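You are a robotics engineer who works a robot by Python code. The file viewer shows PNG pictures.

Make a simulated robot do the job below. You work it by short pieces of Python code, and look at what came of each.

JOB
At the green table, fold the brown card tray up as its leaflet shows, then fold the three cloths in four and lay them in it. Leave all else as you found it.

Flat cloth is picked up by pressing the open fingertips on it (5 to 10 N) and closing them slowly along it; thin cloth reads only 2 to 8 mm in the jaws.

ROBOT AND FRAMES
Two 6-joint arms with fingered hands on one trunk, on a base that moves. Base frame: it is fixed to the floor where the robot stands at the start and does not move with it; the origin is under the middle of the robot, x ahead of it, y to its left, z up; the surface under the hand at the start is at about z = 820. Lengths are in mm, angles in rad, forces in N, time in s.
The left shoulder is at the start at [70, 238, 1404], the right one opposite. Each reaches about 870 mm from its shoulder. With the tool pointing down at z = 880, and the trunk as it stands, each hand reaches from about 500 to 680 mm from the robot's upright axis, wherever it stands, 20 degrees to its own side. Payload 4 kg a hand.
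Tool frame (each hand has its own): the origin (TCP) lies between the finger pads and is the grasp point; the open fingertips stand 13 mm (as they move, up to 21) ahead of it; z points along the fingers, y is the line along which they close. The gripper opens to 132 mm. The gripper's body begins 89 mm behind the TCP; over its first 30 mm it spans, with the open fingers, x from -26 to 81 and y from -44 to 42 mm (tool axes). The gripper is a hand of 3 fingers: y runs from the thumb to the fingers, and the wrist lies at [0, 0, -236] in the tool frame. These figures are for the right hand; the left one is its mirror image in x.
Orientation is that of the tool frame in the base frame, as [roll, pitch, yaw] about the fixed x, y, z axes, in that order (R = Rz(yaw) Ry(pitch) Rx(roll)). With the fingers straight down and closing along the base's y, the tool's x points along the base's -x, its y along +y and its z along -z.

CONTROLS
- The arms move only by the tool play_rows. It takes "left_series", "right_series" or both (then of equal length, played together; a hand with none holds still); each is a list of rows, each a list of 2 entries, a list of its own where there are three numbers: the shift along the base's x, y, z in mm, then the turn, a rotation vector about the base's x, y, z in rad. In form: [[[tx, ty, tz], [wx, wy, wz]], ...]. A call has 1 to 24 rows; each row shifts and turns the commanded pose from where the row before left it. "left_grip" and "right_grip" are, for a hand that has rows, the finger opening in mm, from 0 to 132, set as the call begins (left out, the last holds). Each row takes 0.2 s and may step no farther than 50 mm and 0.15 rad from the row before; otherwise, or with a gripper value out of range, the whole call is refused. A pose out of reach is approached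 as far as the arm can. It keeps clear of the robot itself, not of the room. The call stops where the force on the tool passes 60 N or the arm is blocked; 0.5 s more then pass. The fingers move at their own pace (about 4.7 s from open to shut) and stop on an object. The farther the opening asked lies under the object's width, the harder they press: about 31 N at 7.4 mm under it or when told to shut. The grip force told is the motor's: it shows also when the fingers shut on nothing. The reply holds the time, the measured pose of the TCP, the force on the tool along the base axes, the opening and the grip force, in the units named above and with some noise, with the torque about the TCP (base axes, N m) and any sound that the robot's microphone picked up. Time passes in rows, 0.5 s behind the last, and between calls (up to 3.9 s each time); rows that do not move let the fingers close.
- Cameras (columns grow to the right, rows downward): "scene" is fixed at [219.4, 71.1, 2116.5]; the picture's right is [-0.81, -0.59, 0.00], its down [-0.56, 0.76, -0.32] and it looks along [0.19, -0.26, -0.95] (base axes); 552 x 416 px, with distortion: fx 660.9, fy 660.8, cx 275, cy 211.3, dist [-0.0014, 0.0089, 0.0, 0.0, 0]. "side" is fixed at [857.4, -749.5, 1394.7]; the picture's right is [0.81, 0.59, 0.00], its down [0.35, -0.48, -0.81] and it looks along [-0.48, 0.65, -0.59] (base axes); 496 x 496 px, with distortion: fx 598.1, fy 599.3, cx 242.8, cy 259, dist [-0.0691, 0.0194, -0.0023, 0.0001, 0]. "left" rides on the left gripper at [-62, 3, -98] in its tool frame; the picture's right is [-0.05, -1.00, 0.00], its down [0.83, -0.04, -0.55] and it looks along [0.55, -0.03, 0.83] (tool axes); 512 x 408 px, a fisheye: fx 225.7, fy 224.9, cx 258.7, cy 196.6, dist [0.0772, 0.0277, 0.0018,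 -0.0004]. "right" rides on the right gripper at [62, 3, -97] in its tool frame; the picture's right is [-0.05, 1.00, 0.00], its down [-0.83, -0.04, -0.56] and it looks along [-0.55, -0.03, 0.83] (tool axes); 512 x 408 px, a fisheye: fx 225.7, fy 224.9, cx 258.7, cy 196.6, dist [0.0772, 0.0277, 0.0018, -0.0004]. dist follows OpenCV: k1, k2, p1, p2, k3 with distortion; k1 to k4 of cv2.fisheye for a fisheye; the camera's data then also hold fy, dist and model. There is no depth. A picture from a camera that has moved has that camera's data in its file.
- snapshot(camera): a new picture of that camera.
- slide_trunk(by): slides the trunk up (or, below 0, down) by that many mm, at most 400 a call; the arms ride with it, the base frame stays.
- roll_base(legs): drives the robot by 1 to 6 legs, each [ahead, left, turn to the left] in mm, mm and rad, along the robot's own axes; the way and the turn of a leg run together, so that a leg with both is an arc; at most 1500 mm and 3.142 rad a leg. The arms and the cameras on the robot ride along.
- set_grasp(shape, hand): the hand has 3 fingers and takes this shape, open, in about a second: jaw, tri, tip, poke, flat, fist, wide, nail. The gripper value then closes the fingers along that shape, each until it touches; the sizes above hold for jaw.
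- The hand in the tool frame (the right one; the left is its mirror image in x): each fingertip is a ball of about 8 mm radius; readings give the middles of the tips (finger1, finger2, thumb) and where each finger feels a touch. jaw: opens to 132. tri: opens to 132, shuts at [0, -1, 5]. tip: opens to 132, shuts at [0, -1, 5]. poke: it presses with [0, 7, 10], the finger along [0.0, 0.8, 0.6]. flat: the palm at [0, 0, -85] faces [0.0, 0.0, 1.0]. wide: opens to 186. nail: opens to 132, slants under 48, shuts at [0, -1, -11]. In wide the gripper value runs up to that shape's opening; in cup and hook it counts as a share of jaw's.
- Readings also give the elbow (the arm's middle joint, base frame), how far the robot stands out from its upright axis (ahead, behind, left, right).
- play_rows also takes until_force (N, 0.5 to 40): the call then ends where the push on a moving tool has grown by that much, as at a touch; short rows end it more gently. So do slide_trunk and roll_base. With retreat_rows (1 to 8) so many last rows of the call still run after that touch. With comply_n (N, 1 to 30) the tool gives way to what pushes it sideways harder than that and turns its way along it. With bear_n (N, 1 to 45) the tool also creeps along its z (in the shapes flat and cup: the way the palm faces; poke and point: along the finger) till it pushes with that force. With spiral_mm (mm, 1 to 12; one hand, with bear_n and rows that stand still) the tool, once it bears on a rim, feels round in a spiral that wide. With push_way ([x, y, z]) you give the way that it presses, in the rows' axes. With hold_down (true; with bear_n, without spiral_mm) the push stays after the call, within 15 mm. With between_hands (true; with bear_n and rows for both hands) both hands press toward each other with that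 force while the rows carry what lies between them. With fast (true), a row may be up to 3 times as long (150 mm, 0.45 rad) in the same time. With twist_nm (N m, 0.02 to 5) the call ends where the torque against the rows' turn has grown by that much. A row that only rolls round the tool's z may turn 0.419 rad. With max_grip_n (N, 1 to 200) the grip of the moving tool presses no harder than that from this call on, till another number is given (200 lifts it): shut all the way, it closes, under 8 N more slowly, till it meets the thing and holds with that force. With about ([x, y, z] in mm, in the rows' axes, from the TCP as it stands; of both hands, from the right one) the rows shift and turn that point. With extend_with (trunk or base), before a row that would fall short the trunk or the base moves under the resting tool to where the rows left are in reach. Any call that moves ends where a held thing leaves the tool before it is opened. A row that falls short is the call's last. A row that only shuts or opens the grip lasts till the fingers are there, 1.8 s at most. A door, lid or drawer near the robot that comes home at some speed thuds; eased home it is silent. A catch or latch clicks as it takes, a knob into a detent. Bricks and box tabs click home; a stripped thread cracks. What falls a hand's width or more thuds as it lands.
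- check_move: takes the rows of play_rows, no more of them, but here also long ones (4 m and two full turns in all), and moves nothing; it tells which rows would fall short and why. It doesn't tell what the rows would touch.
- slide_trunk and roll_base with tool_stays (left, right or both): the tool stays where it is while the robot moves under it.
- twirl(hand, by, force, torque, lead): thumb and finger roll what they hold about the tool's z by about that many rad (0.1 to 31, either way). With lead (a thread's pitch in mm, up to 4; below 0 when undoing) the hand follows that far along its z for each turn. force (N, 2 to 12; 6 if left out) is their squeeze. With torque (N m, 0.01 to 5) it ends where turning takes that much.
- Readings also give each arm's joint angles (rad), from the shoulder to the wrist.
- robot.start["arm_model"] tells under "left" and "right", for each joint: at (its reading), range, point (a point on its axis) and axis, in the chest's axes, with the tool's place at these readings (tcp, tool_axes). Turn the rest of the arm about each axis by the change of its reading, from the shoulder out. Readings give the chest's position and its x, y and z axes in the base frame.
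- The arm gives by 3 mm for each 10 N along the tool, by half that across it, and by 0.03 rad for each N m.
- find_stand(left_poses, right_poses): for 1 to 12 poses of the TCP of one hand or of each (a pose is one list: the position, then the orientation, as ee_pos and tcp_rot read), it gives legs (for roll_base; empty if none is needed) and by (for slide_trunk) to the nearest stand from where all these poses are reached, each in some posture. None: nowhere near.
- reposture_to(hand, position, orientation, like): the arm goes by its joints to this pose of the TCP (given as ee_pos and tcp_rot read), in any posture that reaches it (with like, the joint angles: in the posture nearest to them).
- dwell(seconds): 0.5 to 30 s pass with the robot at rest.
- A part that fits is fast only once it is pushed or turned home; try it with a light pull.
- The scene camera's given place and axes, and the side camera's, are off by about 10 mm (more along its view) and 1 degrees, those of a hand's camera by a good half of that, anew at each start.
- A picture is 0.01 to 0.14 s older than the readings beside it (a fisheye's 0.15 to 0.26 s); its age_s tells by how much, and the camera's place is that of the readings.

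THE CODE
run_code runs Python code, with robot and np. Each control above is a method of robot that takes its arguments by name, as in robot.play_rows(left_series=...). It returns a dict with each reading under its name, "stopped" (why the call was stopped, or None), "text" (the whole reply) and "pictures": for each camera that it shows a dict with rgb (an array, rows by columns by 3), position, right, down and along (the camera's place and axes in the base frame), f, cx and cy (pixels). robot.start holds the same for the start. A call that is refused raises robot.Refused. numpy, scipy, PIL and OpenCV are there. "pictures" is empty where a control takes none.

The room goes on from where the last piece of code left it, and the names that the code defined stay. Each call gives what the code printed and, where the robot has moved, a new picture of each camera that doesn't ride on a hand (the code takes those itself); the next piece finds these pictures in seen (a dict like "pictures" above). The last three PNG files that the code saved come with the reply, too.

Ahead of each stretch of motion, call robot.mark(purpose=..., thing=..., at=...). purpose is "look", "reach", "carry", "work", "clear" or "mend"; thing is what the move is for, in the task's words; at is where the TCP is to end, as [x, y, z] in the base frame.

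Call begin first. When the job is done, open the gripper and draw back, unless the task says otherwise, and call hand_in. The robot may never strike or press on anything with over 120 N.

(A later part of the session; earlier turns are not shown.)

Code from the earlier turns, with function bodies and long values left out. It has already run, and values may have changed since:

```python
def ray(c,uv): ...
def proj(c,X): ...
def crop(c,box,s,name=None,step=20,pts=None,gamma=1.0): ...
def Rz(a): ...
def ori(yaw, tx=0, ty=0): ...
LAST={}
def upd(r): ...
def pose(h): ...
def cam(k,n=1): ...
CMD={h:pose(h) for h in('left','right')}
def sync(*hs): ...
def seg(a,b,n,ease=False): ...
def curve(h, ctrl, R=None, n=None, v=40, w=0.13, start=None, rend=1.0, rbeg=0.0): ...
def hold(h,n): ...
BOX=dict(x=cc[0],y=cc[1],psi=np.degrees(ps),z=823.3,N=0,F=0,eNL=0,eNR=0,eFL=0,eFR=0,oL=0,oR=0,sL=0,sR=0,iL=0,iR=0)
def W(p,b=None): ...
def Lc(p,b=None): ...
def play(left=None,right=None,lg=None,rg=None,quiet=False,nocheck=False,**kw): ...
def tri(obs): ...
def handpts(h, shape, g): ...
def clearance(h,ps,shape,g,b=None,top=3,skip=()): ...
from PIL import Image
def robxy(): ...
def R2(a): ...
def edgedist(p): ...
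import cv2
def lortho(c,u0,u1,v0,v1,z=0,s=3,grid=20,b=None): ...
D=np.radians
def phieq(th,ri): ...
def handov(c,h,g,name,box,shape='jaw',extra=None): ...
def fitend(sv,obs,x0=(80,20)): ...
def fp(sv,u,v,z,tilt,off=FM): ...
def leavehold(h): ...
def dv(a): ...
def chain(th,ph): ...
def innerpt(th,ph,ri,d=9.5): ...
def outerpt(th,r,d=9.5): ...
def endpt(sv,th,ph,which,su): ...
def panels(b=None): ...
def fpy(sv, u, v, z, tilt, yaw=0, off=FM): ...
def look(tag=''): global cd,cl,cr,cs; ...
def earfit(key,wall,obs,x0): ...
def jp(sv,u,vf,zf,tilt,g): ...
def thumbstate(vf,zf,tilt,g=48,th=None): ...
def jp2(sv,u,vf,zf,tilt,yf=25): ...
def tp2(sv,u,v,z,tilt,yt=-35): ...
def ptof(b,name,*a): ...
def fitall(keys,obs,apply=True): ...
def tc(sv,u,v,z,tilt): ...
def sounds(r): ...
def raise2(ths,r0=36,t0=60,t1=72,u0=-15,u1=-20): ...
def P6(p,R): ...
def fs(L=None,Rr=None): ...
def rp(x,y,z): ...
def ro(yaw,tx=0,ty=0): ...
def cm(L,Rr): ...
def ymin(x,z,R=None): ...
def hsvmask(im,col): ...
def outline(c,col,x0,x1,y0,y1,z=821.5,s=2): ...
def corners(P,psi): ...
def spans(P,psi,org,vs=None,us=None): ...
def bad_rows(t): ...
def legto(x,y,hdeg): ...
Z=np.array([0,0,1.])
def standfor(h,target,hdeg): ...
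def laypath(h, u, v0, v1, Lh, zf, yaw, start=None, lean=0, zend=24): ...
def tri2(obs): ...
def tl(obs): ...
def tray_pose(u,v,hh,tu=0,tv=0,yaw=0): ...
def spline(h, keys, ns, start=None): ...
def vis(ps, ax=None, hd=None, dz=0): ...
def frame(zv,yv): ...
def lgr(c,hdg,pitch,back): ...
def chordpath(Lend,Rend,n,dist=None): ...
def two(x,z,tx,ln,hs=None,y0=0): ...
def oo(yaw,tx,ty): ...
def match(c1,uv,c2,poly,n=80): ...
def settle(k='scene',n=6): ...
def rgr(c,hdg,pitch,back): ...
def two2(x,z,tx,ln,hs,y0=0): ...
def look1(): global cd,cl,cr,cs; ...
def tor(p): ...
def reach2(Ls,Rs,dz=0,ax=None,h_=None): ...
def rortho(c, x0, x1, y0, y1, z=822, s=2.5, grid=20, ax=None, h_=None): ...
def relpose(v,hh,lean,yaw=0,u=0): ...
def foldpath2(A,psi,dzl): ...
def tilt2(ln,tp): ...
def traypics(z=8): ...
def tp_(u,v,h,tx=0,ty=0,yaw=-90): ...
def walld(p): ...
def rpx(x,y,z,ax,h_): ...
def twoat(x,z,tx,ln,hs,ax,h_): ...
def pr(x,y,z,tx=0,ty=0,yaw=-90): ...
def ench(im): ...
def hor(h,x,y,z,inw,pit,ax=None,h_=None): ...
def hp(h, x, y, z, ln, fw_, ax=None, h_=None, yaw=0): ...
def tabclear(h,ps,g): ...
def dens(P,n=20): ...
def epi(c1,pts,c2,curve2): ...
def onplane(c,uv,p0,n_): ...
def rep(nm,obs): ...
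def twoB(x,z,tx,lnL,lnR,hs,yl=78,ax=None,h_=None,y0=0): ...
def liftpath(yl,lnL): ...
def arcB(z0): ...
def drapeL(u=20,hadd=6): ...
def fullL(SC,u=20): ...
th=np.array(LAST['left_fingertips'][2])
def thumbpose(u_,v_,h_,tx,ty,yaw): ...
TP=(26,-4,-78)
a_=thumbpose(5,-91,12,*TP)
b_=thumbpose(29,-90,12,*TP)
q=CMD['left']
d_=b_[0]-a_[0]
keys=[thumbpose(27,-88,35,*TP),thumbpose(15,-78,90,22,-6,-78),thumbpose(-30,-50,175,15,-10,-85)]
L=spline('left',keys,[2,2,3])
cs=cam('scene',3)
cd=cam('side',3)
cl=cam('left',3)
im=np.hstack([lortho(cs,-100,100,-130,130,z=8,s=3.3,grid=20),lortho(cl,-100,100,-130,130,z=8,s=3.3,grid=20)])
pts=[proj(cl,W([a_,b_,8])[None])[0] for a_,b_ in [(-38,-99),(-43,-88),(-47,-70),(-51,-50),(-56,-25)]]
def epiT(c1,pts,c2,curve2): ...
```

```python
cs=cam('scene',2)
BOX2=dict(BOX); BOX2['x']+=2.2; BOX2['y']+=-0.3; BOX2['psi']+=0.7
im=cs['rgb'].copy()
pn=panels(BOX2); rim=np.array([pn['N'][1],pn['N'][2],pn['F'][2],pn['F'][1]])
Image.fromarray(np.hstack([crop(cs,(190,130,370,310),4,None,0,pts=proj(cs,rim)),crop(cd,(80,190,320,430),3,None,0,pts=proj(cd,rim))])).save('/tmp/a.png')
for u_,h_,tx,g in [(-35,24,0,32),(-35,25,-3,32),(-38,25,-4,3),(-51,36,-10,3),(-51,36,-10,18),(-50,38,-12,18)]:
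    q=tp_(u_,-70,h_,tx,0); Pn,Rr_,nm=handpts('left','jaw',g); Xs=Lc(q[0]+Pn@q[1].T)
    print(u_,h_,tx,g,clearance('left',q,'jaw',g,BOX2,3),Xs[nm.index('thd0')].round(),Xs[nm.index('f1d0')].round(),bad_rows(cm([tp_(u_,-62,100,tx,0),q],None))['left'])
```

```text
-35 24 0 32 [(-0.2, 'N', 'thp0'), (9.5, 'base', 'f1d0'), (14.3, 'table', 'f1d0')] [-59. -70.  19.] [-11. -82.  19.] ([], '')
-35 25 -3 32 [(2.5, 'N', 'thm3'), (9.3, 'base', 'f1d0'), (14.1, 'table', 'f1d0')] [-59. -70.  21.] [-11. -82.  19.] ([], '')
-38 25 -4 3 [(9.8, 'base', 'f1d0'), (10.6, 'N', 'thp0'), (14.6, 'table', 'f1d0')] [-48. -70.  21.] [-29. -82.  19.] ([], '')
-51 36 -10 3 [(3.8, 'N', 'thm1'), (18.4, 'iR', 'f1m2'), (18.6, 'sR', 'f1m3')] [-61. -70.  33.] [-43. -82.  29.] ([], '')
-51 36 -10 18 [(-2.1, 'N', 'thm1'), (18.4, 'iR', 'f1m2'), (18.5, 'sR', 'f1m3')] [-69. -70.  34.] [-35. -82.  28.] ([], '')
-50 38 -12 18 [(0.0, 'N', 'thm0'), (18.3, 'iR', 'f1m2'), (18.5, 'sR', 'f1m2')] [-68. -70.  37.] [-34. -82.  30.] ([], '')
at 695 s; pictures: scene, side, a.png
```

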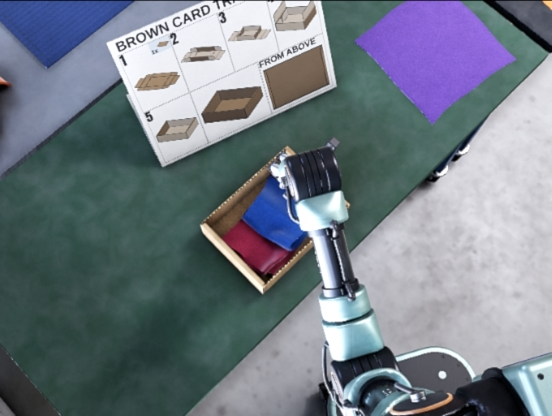

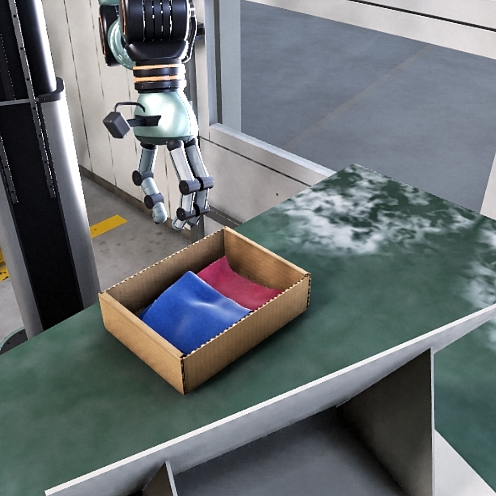

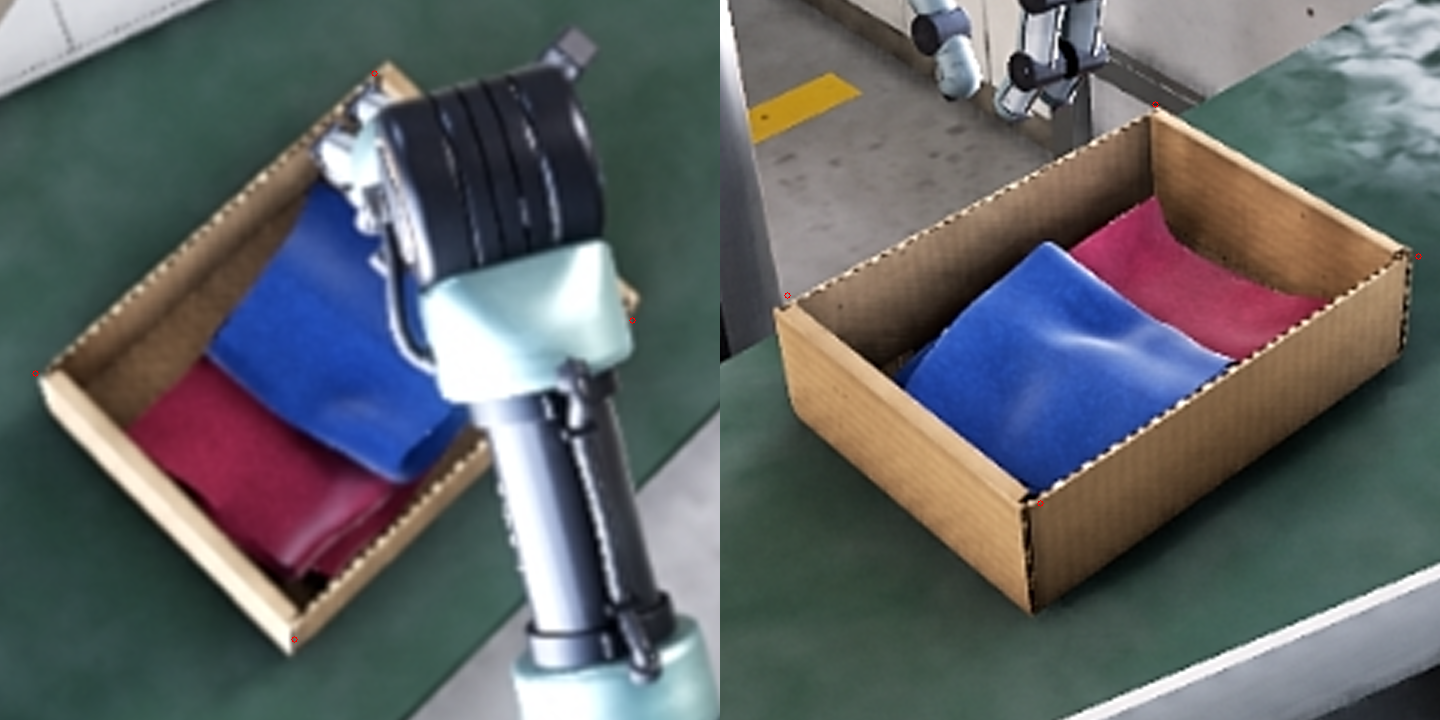

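```python
BOX.update(BOX2)
q0=tp_(-37,-70,25,-6,0); q1=tp_(-45,-70,26,-10,0)
L=curve('left',[tp_(-36,-66,130)[0],tp_(-31,-70,80)[0],q0[0]],q0[1],n=9,rend=0.6)
print(min(clearance('left',q,'jaw',30,None,1)[0] for q in L),clearance('left',q1,'jaw',3,None,2),clearance('left',seg(q0,q1,2)[0],'jaw',16,None,2))
robot.mark(purpose='mend',thing='blue cloth',at=list(map(float,q1[0])))
r=play(L,None,quiet=True); print(LAST['left_contact_force'],LAST['left_finger_gap'])
cl0=cam('left',1)
r=play(seg(q0,q1,6)+[q1]*2,None,lg=0,max_grip_n=15)
cl=cam('left',2)
Image.fromarray(np.hstack([crop(cl0,(130,60,390,280),3.3,None,20,gamma=0.6),crop(cl,(130,60,390,280),3.3,None,20,gamma=0.6)])).save('/tmp/a.png')
print(LAST['left_fingertips'])
```

```text
(6.7, 'N', 'thm3') [(9.9, 'base', 'f1d0'), (12.0, 'N', 'thm2')] [(8.8, 'base', 'f1d0'), (8.9, 'N', 'thm3')]
[0.1, -0.6, 0.4] 30.1
t 699.0 stopped: None
  left [ 388.9 -316.7  849.5] [-2.967  0.     1.396] F [-0.1 -0.5  0.1] T [ 0.08 -0.02 -0.03] gap 0.0 15.0
  > left joints allow a turn about the tool's z of: [3.491, -2.443]
[[-11.8, 8.1, 6.2], [12.1, 5.9, 6.0], [0.0, -9.3, 4.9]]
at 699 s; pictures: scene, side, a.png
```

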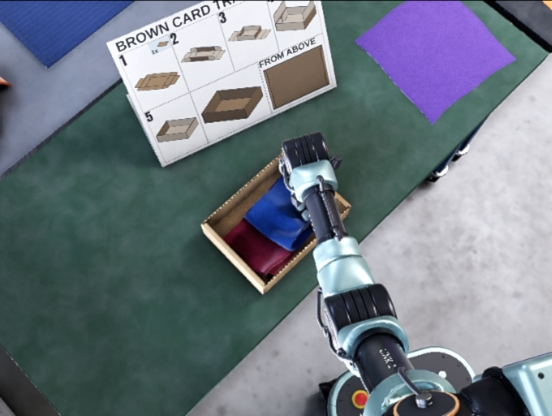

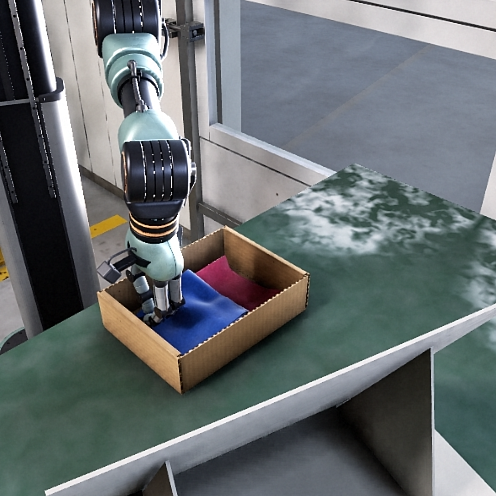

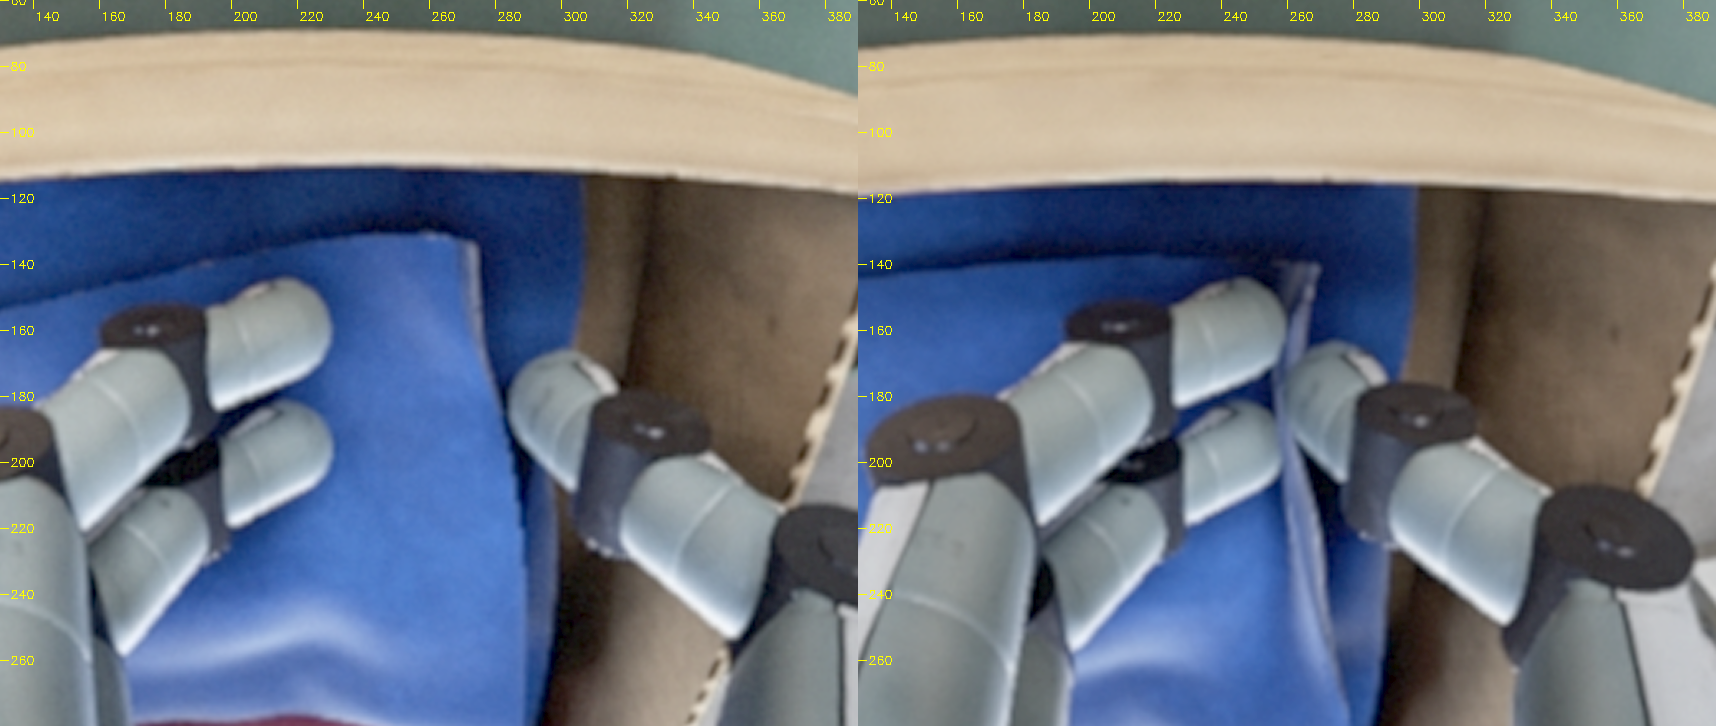

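```python
q2=tp_(-53,-74,32,-15,0,-95)
print(clearance('left',q2,'jaw',0,None,2),clearance('left',q2,'jaw',14,None,2))
r=play(seg(CMD['left'],q2,3),None)
cl=cam('left',2); cs=cam('scene',2)
im=np.hstack([lortho(cs,-100,100,-130,130,z=8,s=3.3,grid=20),lortho(cl,-100,100,-130,130,z=6,s=3.3,grid=20)]); Image.fromarray((255*(im/255.)**0.65).astype(np.uint8)).save('/tmp/a.png')
crop(cl,(20,60,390,320),3.3,'/tmp/b.png',20,gamma=0.6)
```

```text
[(7.9, 'N', 'thm0'), (11.0, 'iR', 'f1p0')] [(2.6, 'N', 'thm0'), (10.2, 'iR', 'f1p0')]
t 700.0 stopped: None
  left [ 379.7 -318.9  855.2] [-2.883  0.024  1.314] F [-0.2 -0.5  0. ] T [ 0.08 -0.04 -0.03] gap 0.0 14.9
  > left joints allow a turn about the tool's z of: [3.316, -2.443]
at 700 s; pictures: scene, side, a.png, b.png
```

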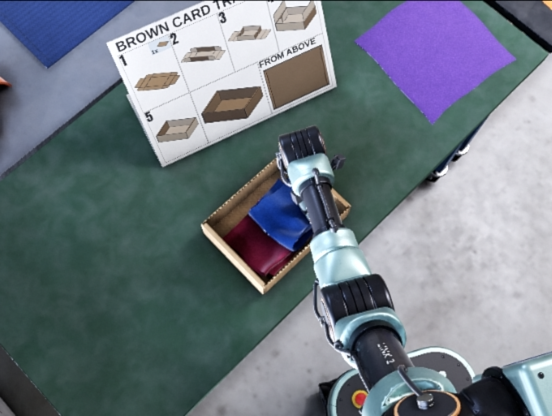

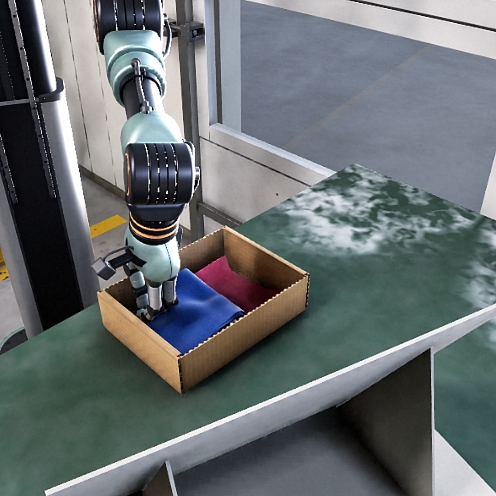

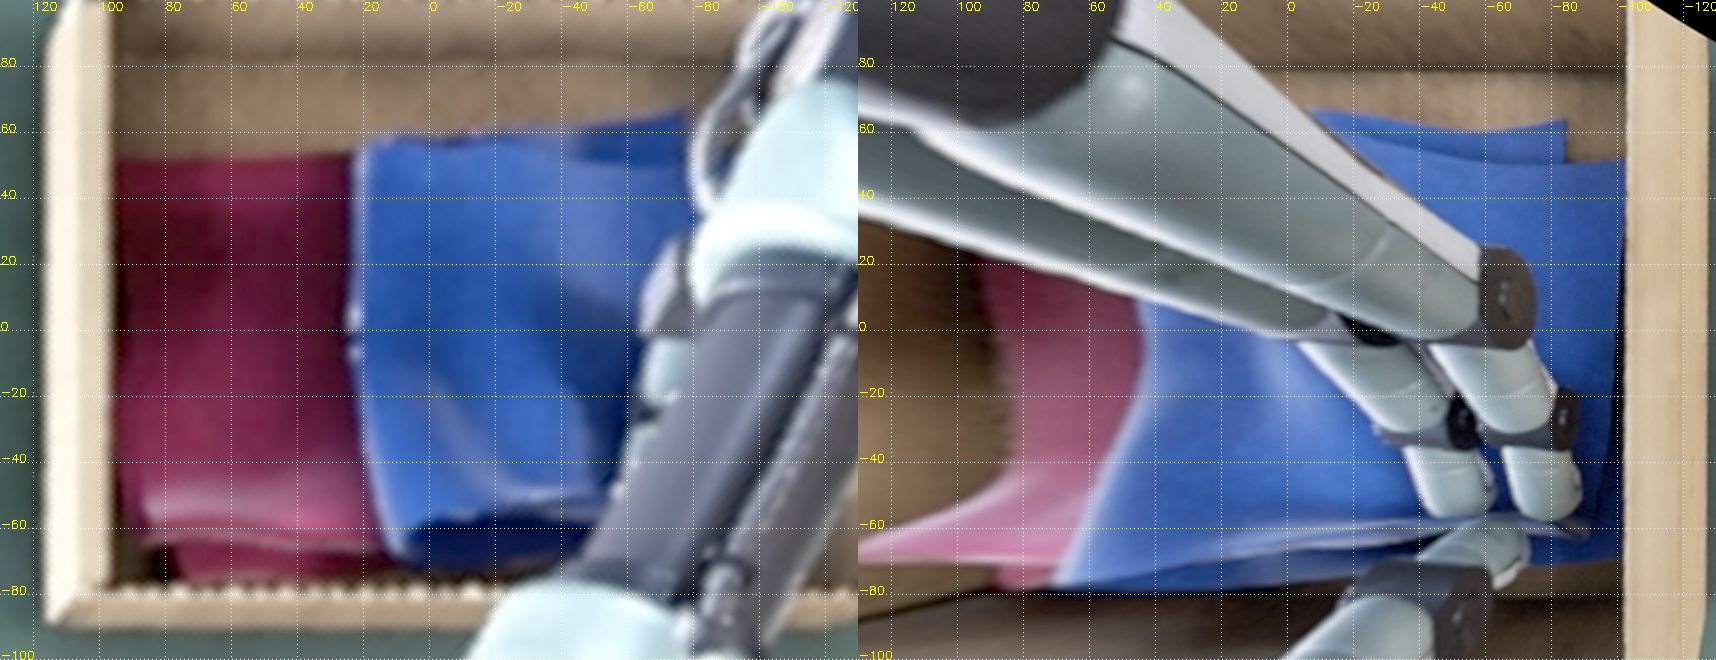

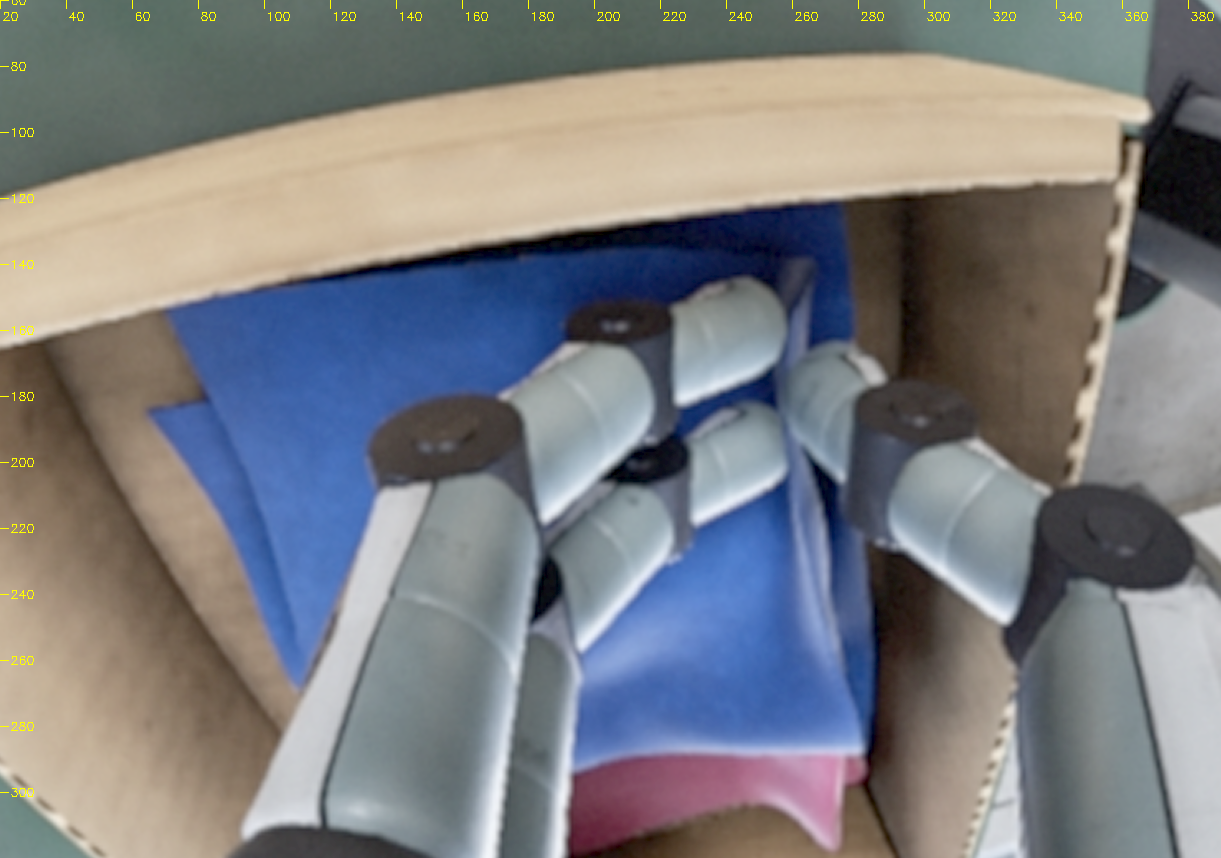

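```python
robot.mark(purpose='clear',thing='blue cloth',at=list(map(float,tp_(-40,-70,170)[0])))
q3=tp_(-51,-74,32,-15,0,-95)
r=play(seg(CMD['left'],q3,4),None,lg=14,quiet=True)
keys=[tp_(-48,-73,50,-14,0,-95),tp_(-44,-70,95,-6,-3,-93),tp_(-40,-60,175,12,-12,-90)]
L=spline('left',keys,[2,2,4]); print([clearance('left',q,'jaw',14,None,1)[0] for q in [q3]+L[:4]])
r=play(L,None)
cs=cam('scene',3); cd=cam('side',3); cl=cam('left',3)
im=np.hstack([lortho(cs,-100,100,-130,130,z=8,s=3.3,grid=20),lortho(cl,-100,100,-130,130,z=8,s=3.3,grid=20)]); Image.fromarray((255*(im/255.)**0.65).astype(np.uint8)).save('/tmp/a.png')
crop(cd,(80,210,320,400),4,'/tmp/b.png',20,gamma=0.7)
```

```text
[(4.6, 'N', 'thm0'), (6.2, 'N', 'thm0'), (10.1, 'N', 'thm0'), (17.8, 'iR', 'f1d1'), (30.1, 'iR', 'f1d0')]
t 703.9 stopped: None
  left [ 395.6 -307.3  999.2] [2.932 0.203 1.377] F [-0.3 -0.6 -0.1] T [ 0.07 -0.04  0.01] gap 15.5 0.2
  > left joints allow a turn about the tool's z of: [3.491, -2.443]
at 704 s; pictures: scene, side, a.png, b.png
```

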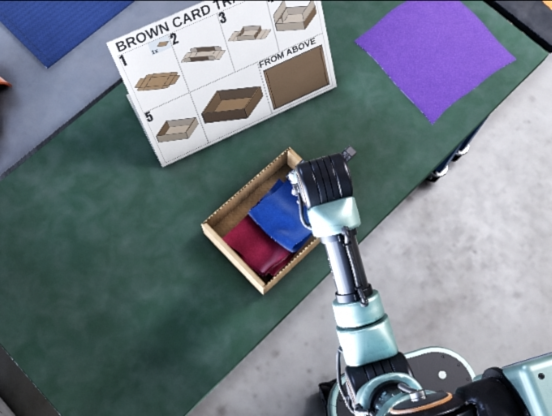

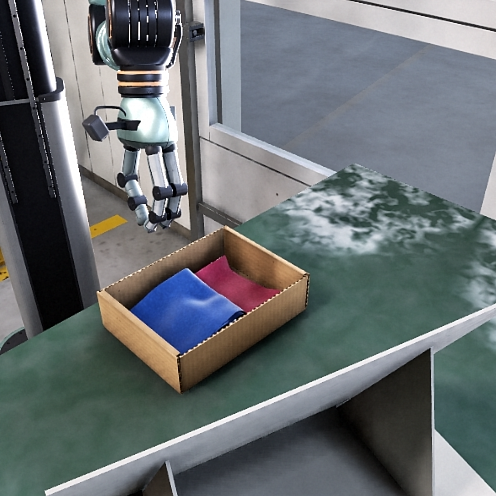

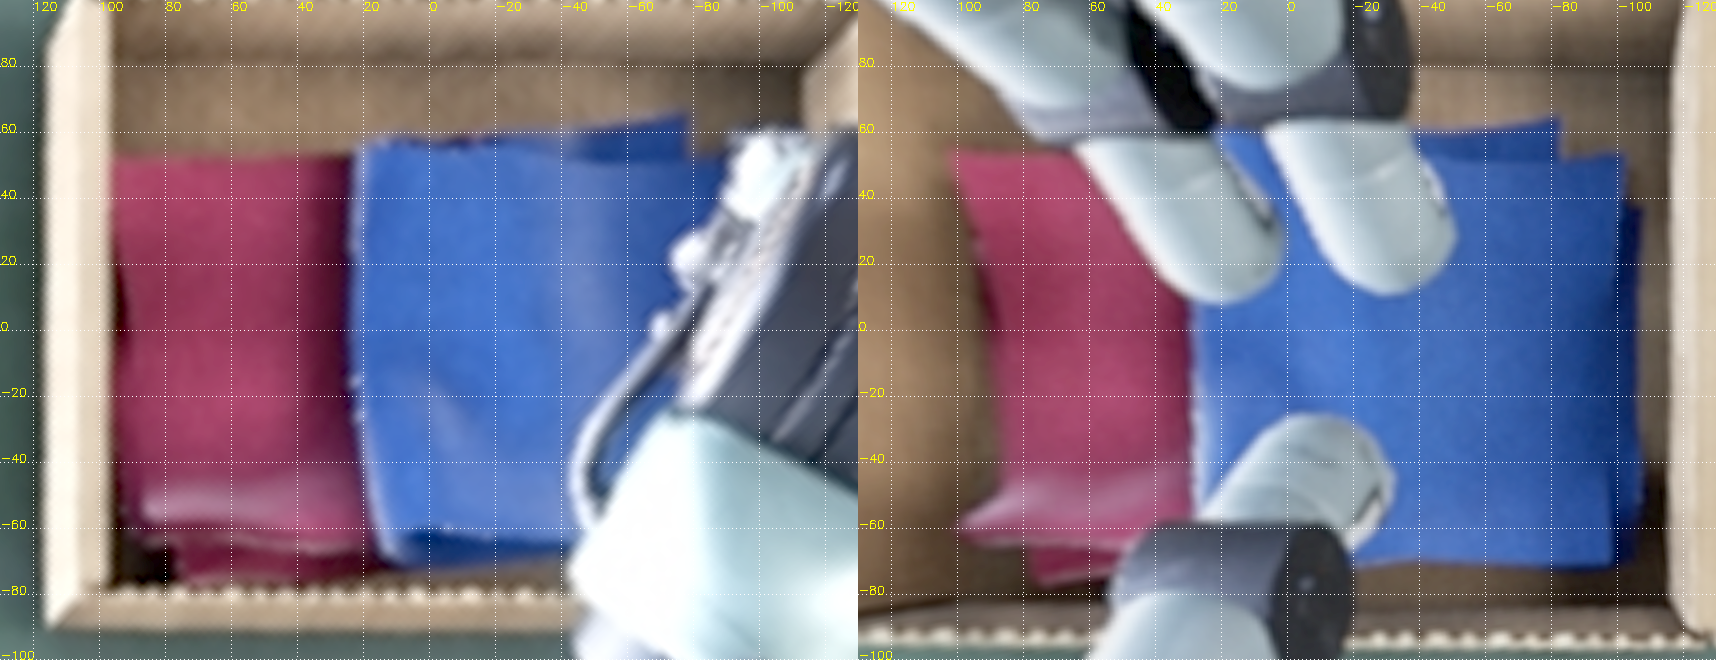

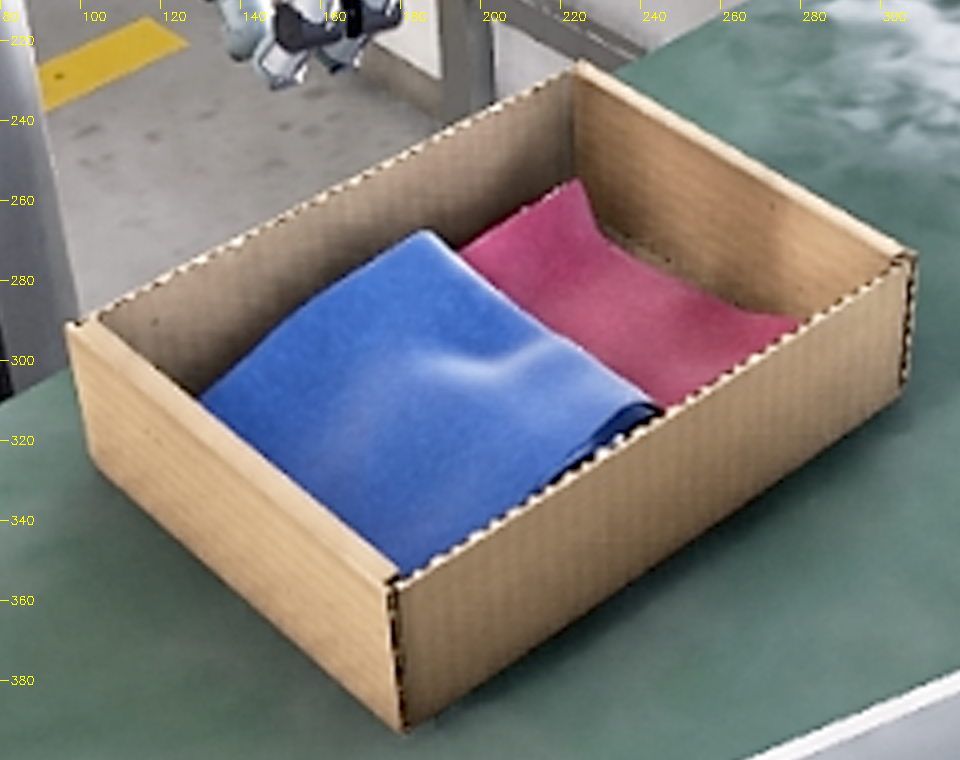

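```python
cr=cam('right',4); cs=cam('scene',4)
AXP=np.array([-280.,-640.]); HP=D(-14)
a=rortho(cr,520,950,-260,260,822,1.8,20,AXP,HP); b=rortho(cs,520,950,-260,260,822,1.8,20,AXP,HP)
Image.fromarray(np.hstack([a,b])).save('/tmp/a.png')
print([ (y,round(600-float(edgedist(rpx(600,y,0,AXP,HP))),1)) for y in (-130,0,130)])
crop(cs,(280,0,400,120),7,'/tmp/b.png',10)
```

```text
[(-130, 517.3), (0, 506.4), (130, 495.6)]
at 704 s; pictures: a.png, b.png
```

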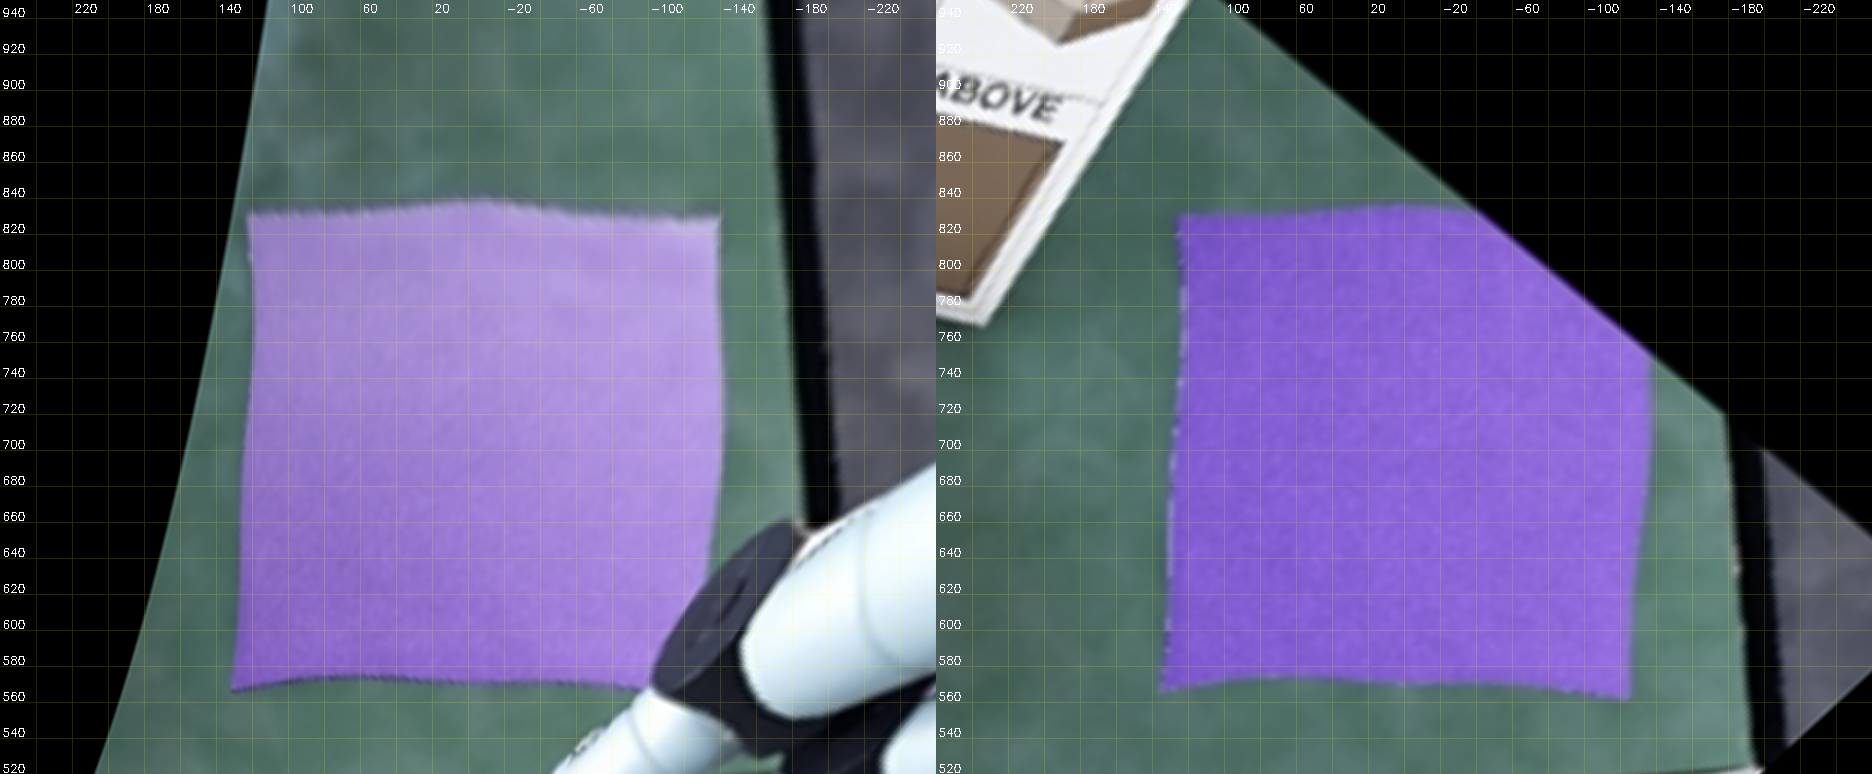

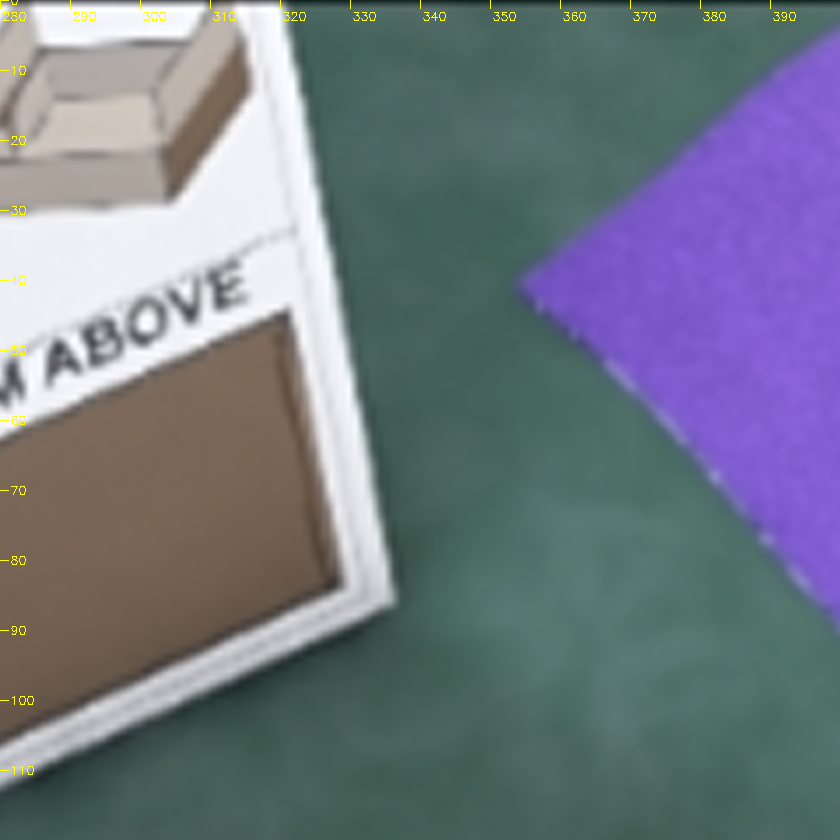

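```python
im=rortho(cr,-1300,500,-1700,300,5,0.5,100,np.array([0.,0]),0.0)
print(LAST['stands out'])
HP=D(-9.2)
Pc={k:rpx(*v,822,AXP,D(-14)) for k,v in dict(NL=(567,135),NR=(562,-126),FL=(831,124),FR=(828,-140)).items()}
mid=(Pc['NL']+Pc['NR'])/2; nrm=np.array([np.cos(HP),np.sin(HP)])
AXP2=mid[:2]-nrm*(float(edgedist(mid))+556); print(AXP2,edgedist(np.r_[AXP2,0]),[edgedist(rpx(556,y,0,AXP2,HP)) for y in (-130,130)])
for k,v in Pc.items(): print(k,v.round(),(R2(-HP)@(v[:2]-AXP2)).round())
for x,y in [(250,195),(250,-195),(-350,-195),(-350,195)]:
    P_=rpx(x,y,0,AXP2,HP); cv2.circle(im,(int((300-P_[1])*0.5),int((500-P_[0])*0.5)),5,(255,0,0),2)
Image.fromarray(im).save('/tmp/a.png')
im=rortho(cl,-1300,500,-1700,300,5,0.5,100,np.array([0.,0]),0.0); Image.fromarray(im).save('/tmp/b.png')
```

```text
[560.0, 260.0, 300.0, 490.0]
[-337.842 -673.941] -555.9290072727341 [0.02484476174410048, -0.011313479813616996]
NL [ 303. -646.  822.] [628. 130.]
NR [ 235. -898.  822.] [ 601. -130.]
FL [ 556. -721.  822.] [890.  97.]
FR [ 490. -976.  822.] [ 865. -166.]
at 704 s; pictures: a.png, b.png
```

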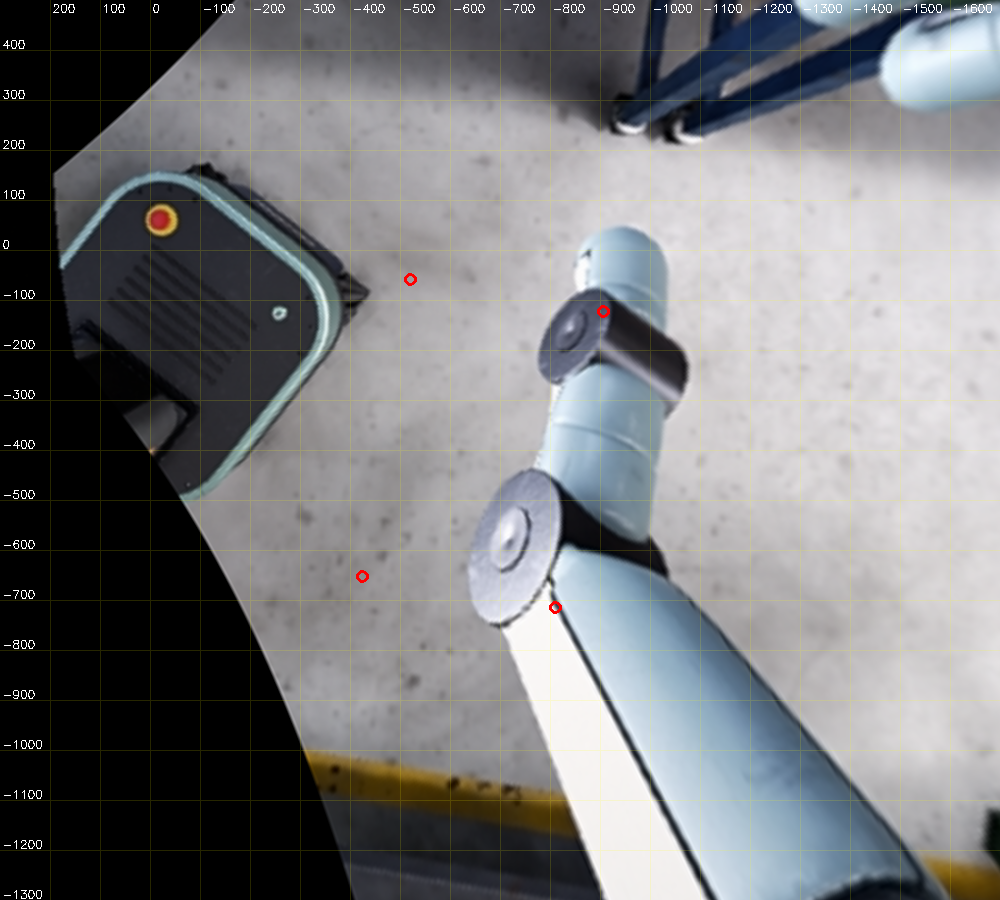

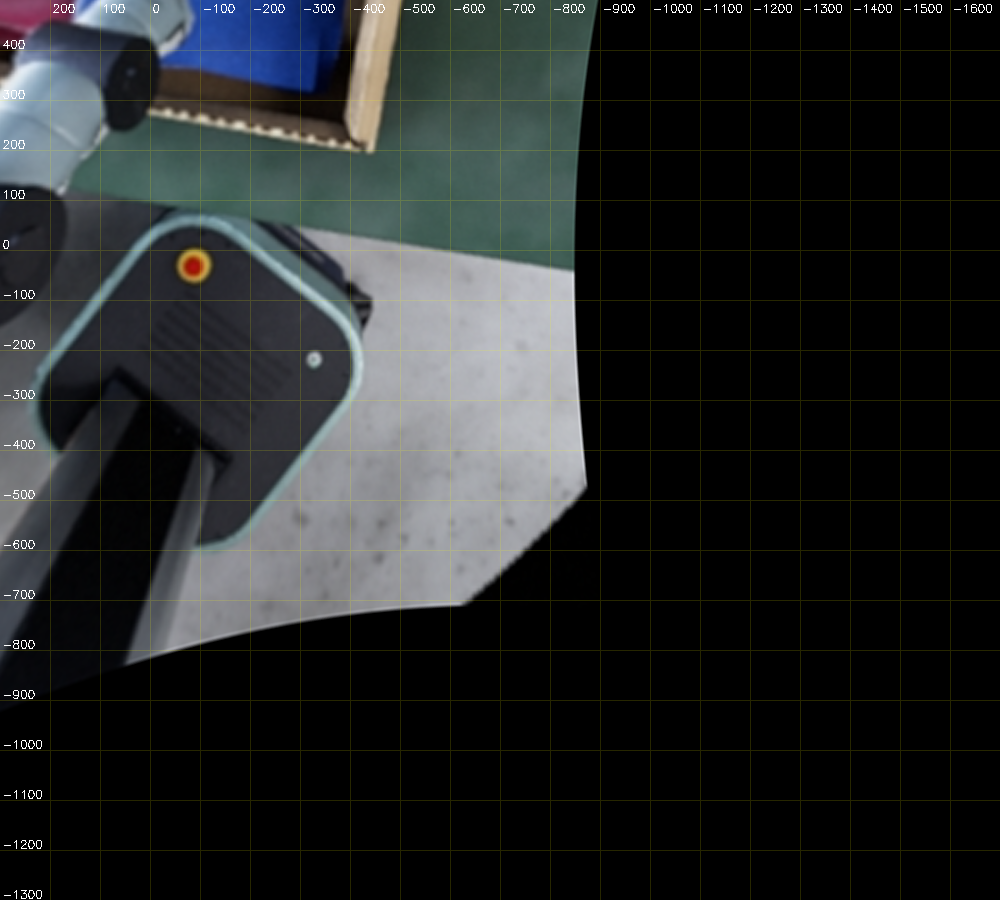

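```python
chest0=LAST['chest position'][2]
def presspose(h,x,y,zc,tx,ln,ax,h_):
    s=1 if h=='left' else -1
    R=Rz(h_)@ori(-90,tx,-s*ln); off=np.array([12.*s,5,5])
    return (rpx(x,y,zc,ax,h_)-R@off,R)
def purpleA(ax,h_,ex,ln=20):
    out={}
    for h,s,(x0,y0) in (('left',1,(ex+120.7,95.8)),('right',-1,(ex+99.5,-108.5))):
        P=[presspose(h,x0,y0,z,12,24,ax,h_) for z in (900,860,826)]+[presspose(h,ex+60,s*102,826,12,24,ax,h_),presspose(h,ex+15,s*102.7,826,12,24,ax,h_),presspose(h,ex+8,s*104,862,16,24,ax,h_)]
        P+=[hp(h,ex-35,s*118,868,ln+3,42,ax,h_),hp(h,ex-70,s*130,840,ln+2,66,ax,h_),hp(h,ex-68,s*132,808,ln,80,ax,h_),hp(h,ex-22,s*115,806,ln,80,ax,h_),hp(h,ex-21,s*115,820,ln,80,ax,h_)]
        P+=[hp(h,ex-5,s*115,860,ln,65,ax,h_),hp(h,ex+25,s*115,890,ln,45,ax,h_),hp(h,ex+60,s*115,900,ln,25,ax,h_),hp(h,ex+70,s*115,900,ln,8,ax,h_)]
        out[h]=P
    return out
for ex_ in (540,556,570):
    ax=mid[:2]-nrm*(float(edgedist(mid))+ex_)
    for chest in (1240,1280,1320):
        P=purpleA(ax,HP,ex_)
        st=[(rpx(600,s*170,960,ax,HP),Rz(HP)@ori(-90,15,-s*20)) for s in (1,-1)]
        print(ex_,chest,reach2([st[0]]+P['left'],[st[1]]+P['right'],chest-chest0,ax,HP))
```

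```text
540 1240 {'left': ([7, 8, 9, 10, 11, 12, 13, 14, 15], "the arm would meet the robot's body"), 'right': ([7, 8, 9, 10, 11, 12, 13, 14, 15], "the arm would meet the robot's body")}
540 1280 {'left': ([14, 15, 16], "the arm would meet the robot's body"), 'right': ([14, 15, 16], "the arm would meet the robot's body")}
540 1320 {'left': ([], ''), 'right': ([], '')}
556 1240 {'left': ([8, 9, 10, 11, 12, 13, 14, 15], "the arm would meet the robot's body"), 'right': ([8, 9, 10, 11, 12, 13, 14, 15], "the arm would meet the robot's body")}
556 1280 {'left': ([], ''), 'right': ([], '')}
556 1320 {'left': ([], ''), 'right': ([], '')}
570 1240 {'left': ([14, 15, 16], "the arm would meet the robot's body"), 'right': ([13, 14, 15, 16], "the arm would meet the robot's body")}
570 1280 {'left': ([], ''), 'right': ([], '')}
570 1320 {'left': ([], ''), 'right': ([], '')}
at 704 s; pictures: scene, side
```

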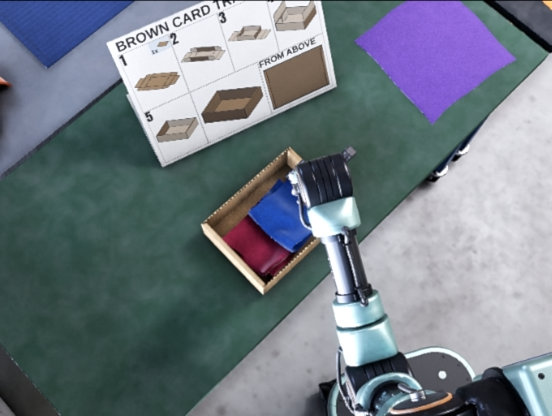

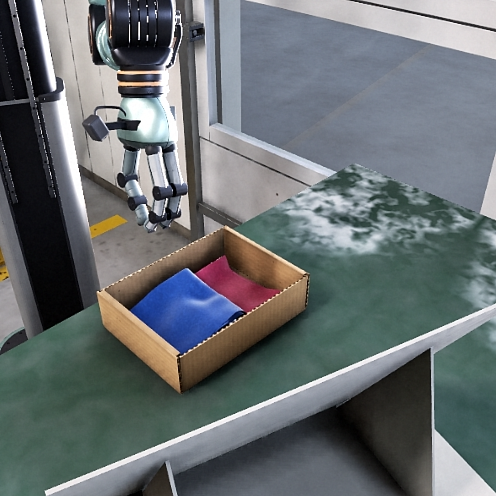

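```python
AXP2=mid[:2]-nrm*(float(edgedist(mid))+548)
robot.mark(purpose='reach',thing='purple cloth',at=list(map(float,rpx(648,-100,835,AXP2,HP))))
r=upd(robot.roll_base(legs=[legto(AXP2[0],AXP2[1],-9.2)])); sync(); print(r['stopped'],robxy())
r=upd(robot.slide_trunk(by=float(1315-LAST['chest position'][2]))); sync(); print(r['stopped'],tor(CMD['left'][0]),tor(CMD['right'][0]))
P=purpleA(AXP2,HP,548)
hovL=presspose('left',548+120.7,95.8,862,12,24,AXP2,HP); hovR=presspose('right',548+99.5,-108.5,862,12,24,AXP2,HP)
L=curve('left',[rp(580,150,915),hovL[0]+Z*35,hovL[0]],hovL[1],n=9); Rr=curve('right',[rp(560,-200,925),hovR[0]+Z*35,hovR[0]],hovR[1],n=9)
r=play(L,Rr,lg=0,rg=0,max_grip_n=8)
look()
Image.fromarray(np.hstack([rortho(cl,500,900,-40,200,822,2.2),rortho(cr,500,900,-220,20,822,2.2),rortho(cs,500,900,-200,200,822,2.2)])).save('/tmp/a.png')
print(LAST['left_fingertips'],LAST['right_fingertips'],[round(560-float(edgedist(rp(560,y,0))),1) for y in (-115,115)])
```

```text
None (array([-329.9, -676.2]), -0.157)
None [513.3 199.5 874.8] [ 480.3 -288.1  916.8]
t 712.4 stopped: None
  left [ 338.2 -694.6  868.8] [2.936 0.415 1.37 ] F [ 0.  -0.7  0.1] T [0.09 0.01 0.  ] gap 0.0 3.1
  right [ 288.5 -874.5  869.4] [ 2.932 -0.41   1.45 ] F [-0.3 -0.5 -0.2] T [ 0.09 -0.05  0.  ] gap 0.0 3.0
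  > left joints allow a turn about the tool's z of: [2.967, -2.967]
  > right joints allow a turn about the tool's z of: [2.967, -2.967]
[[-11.6, 4.0, 5.2], [11.5, 5.2, 5.3], [-0.1, -5.0, 2.9]] [[11.0, 6.1, 4.5], [-11.9, 4.0, 4.8], [-0.6, -4.7, 4.1]] [547.4, 548.3]
at 712 s; pictures: scene, side, a.png
```

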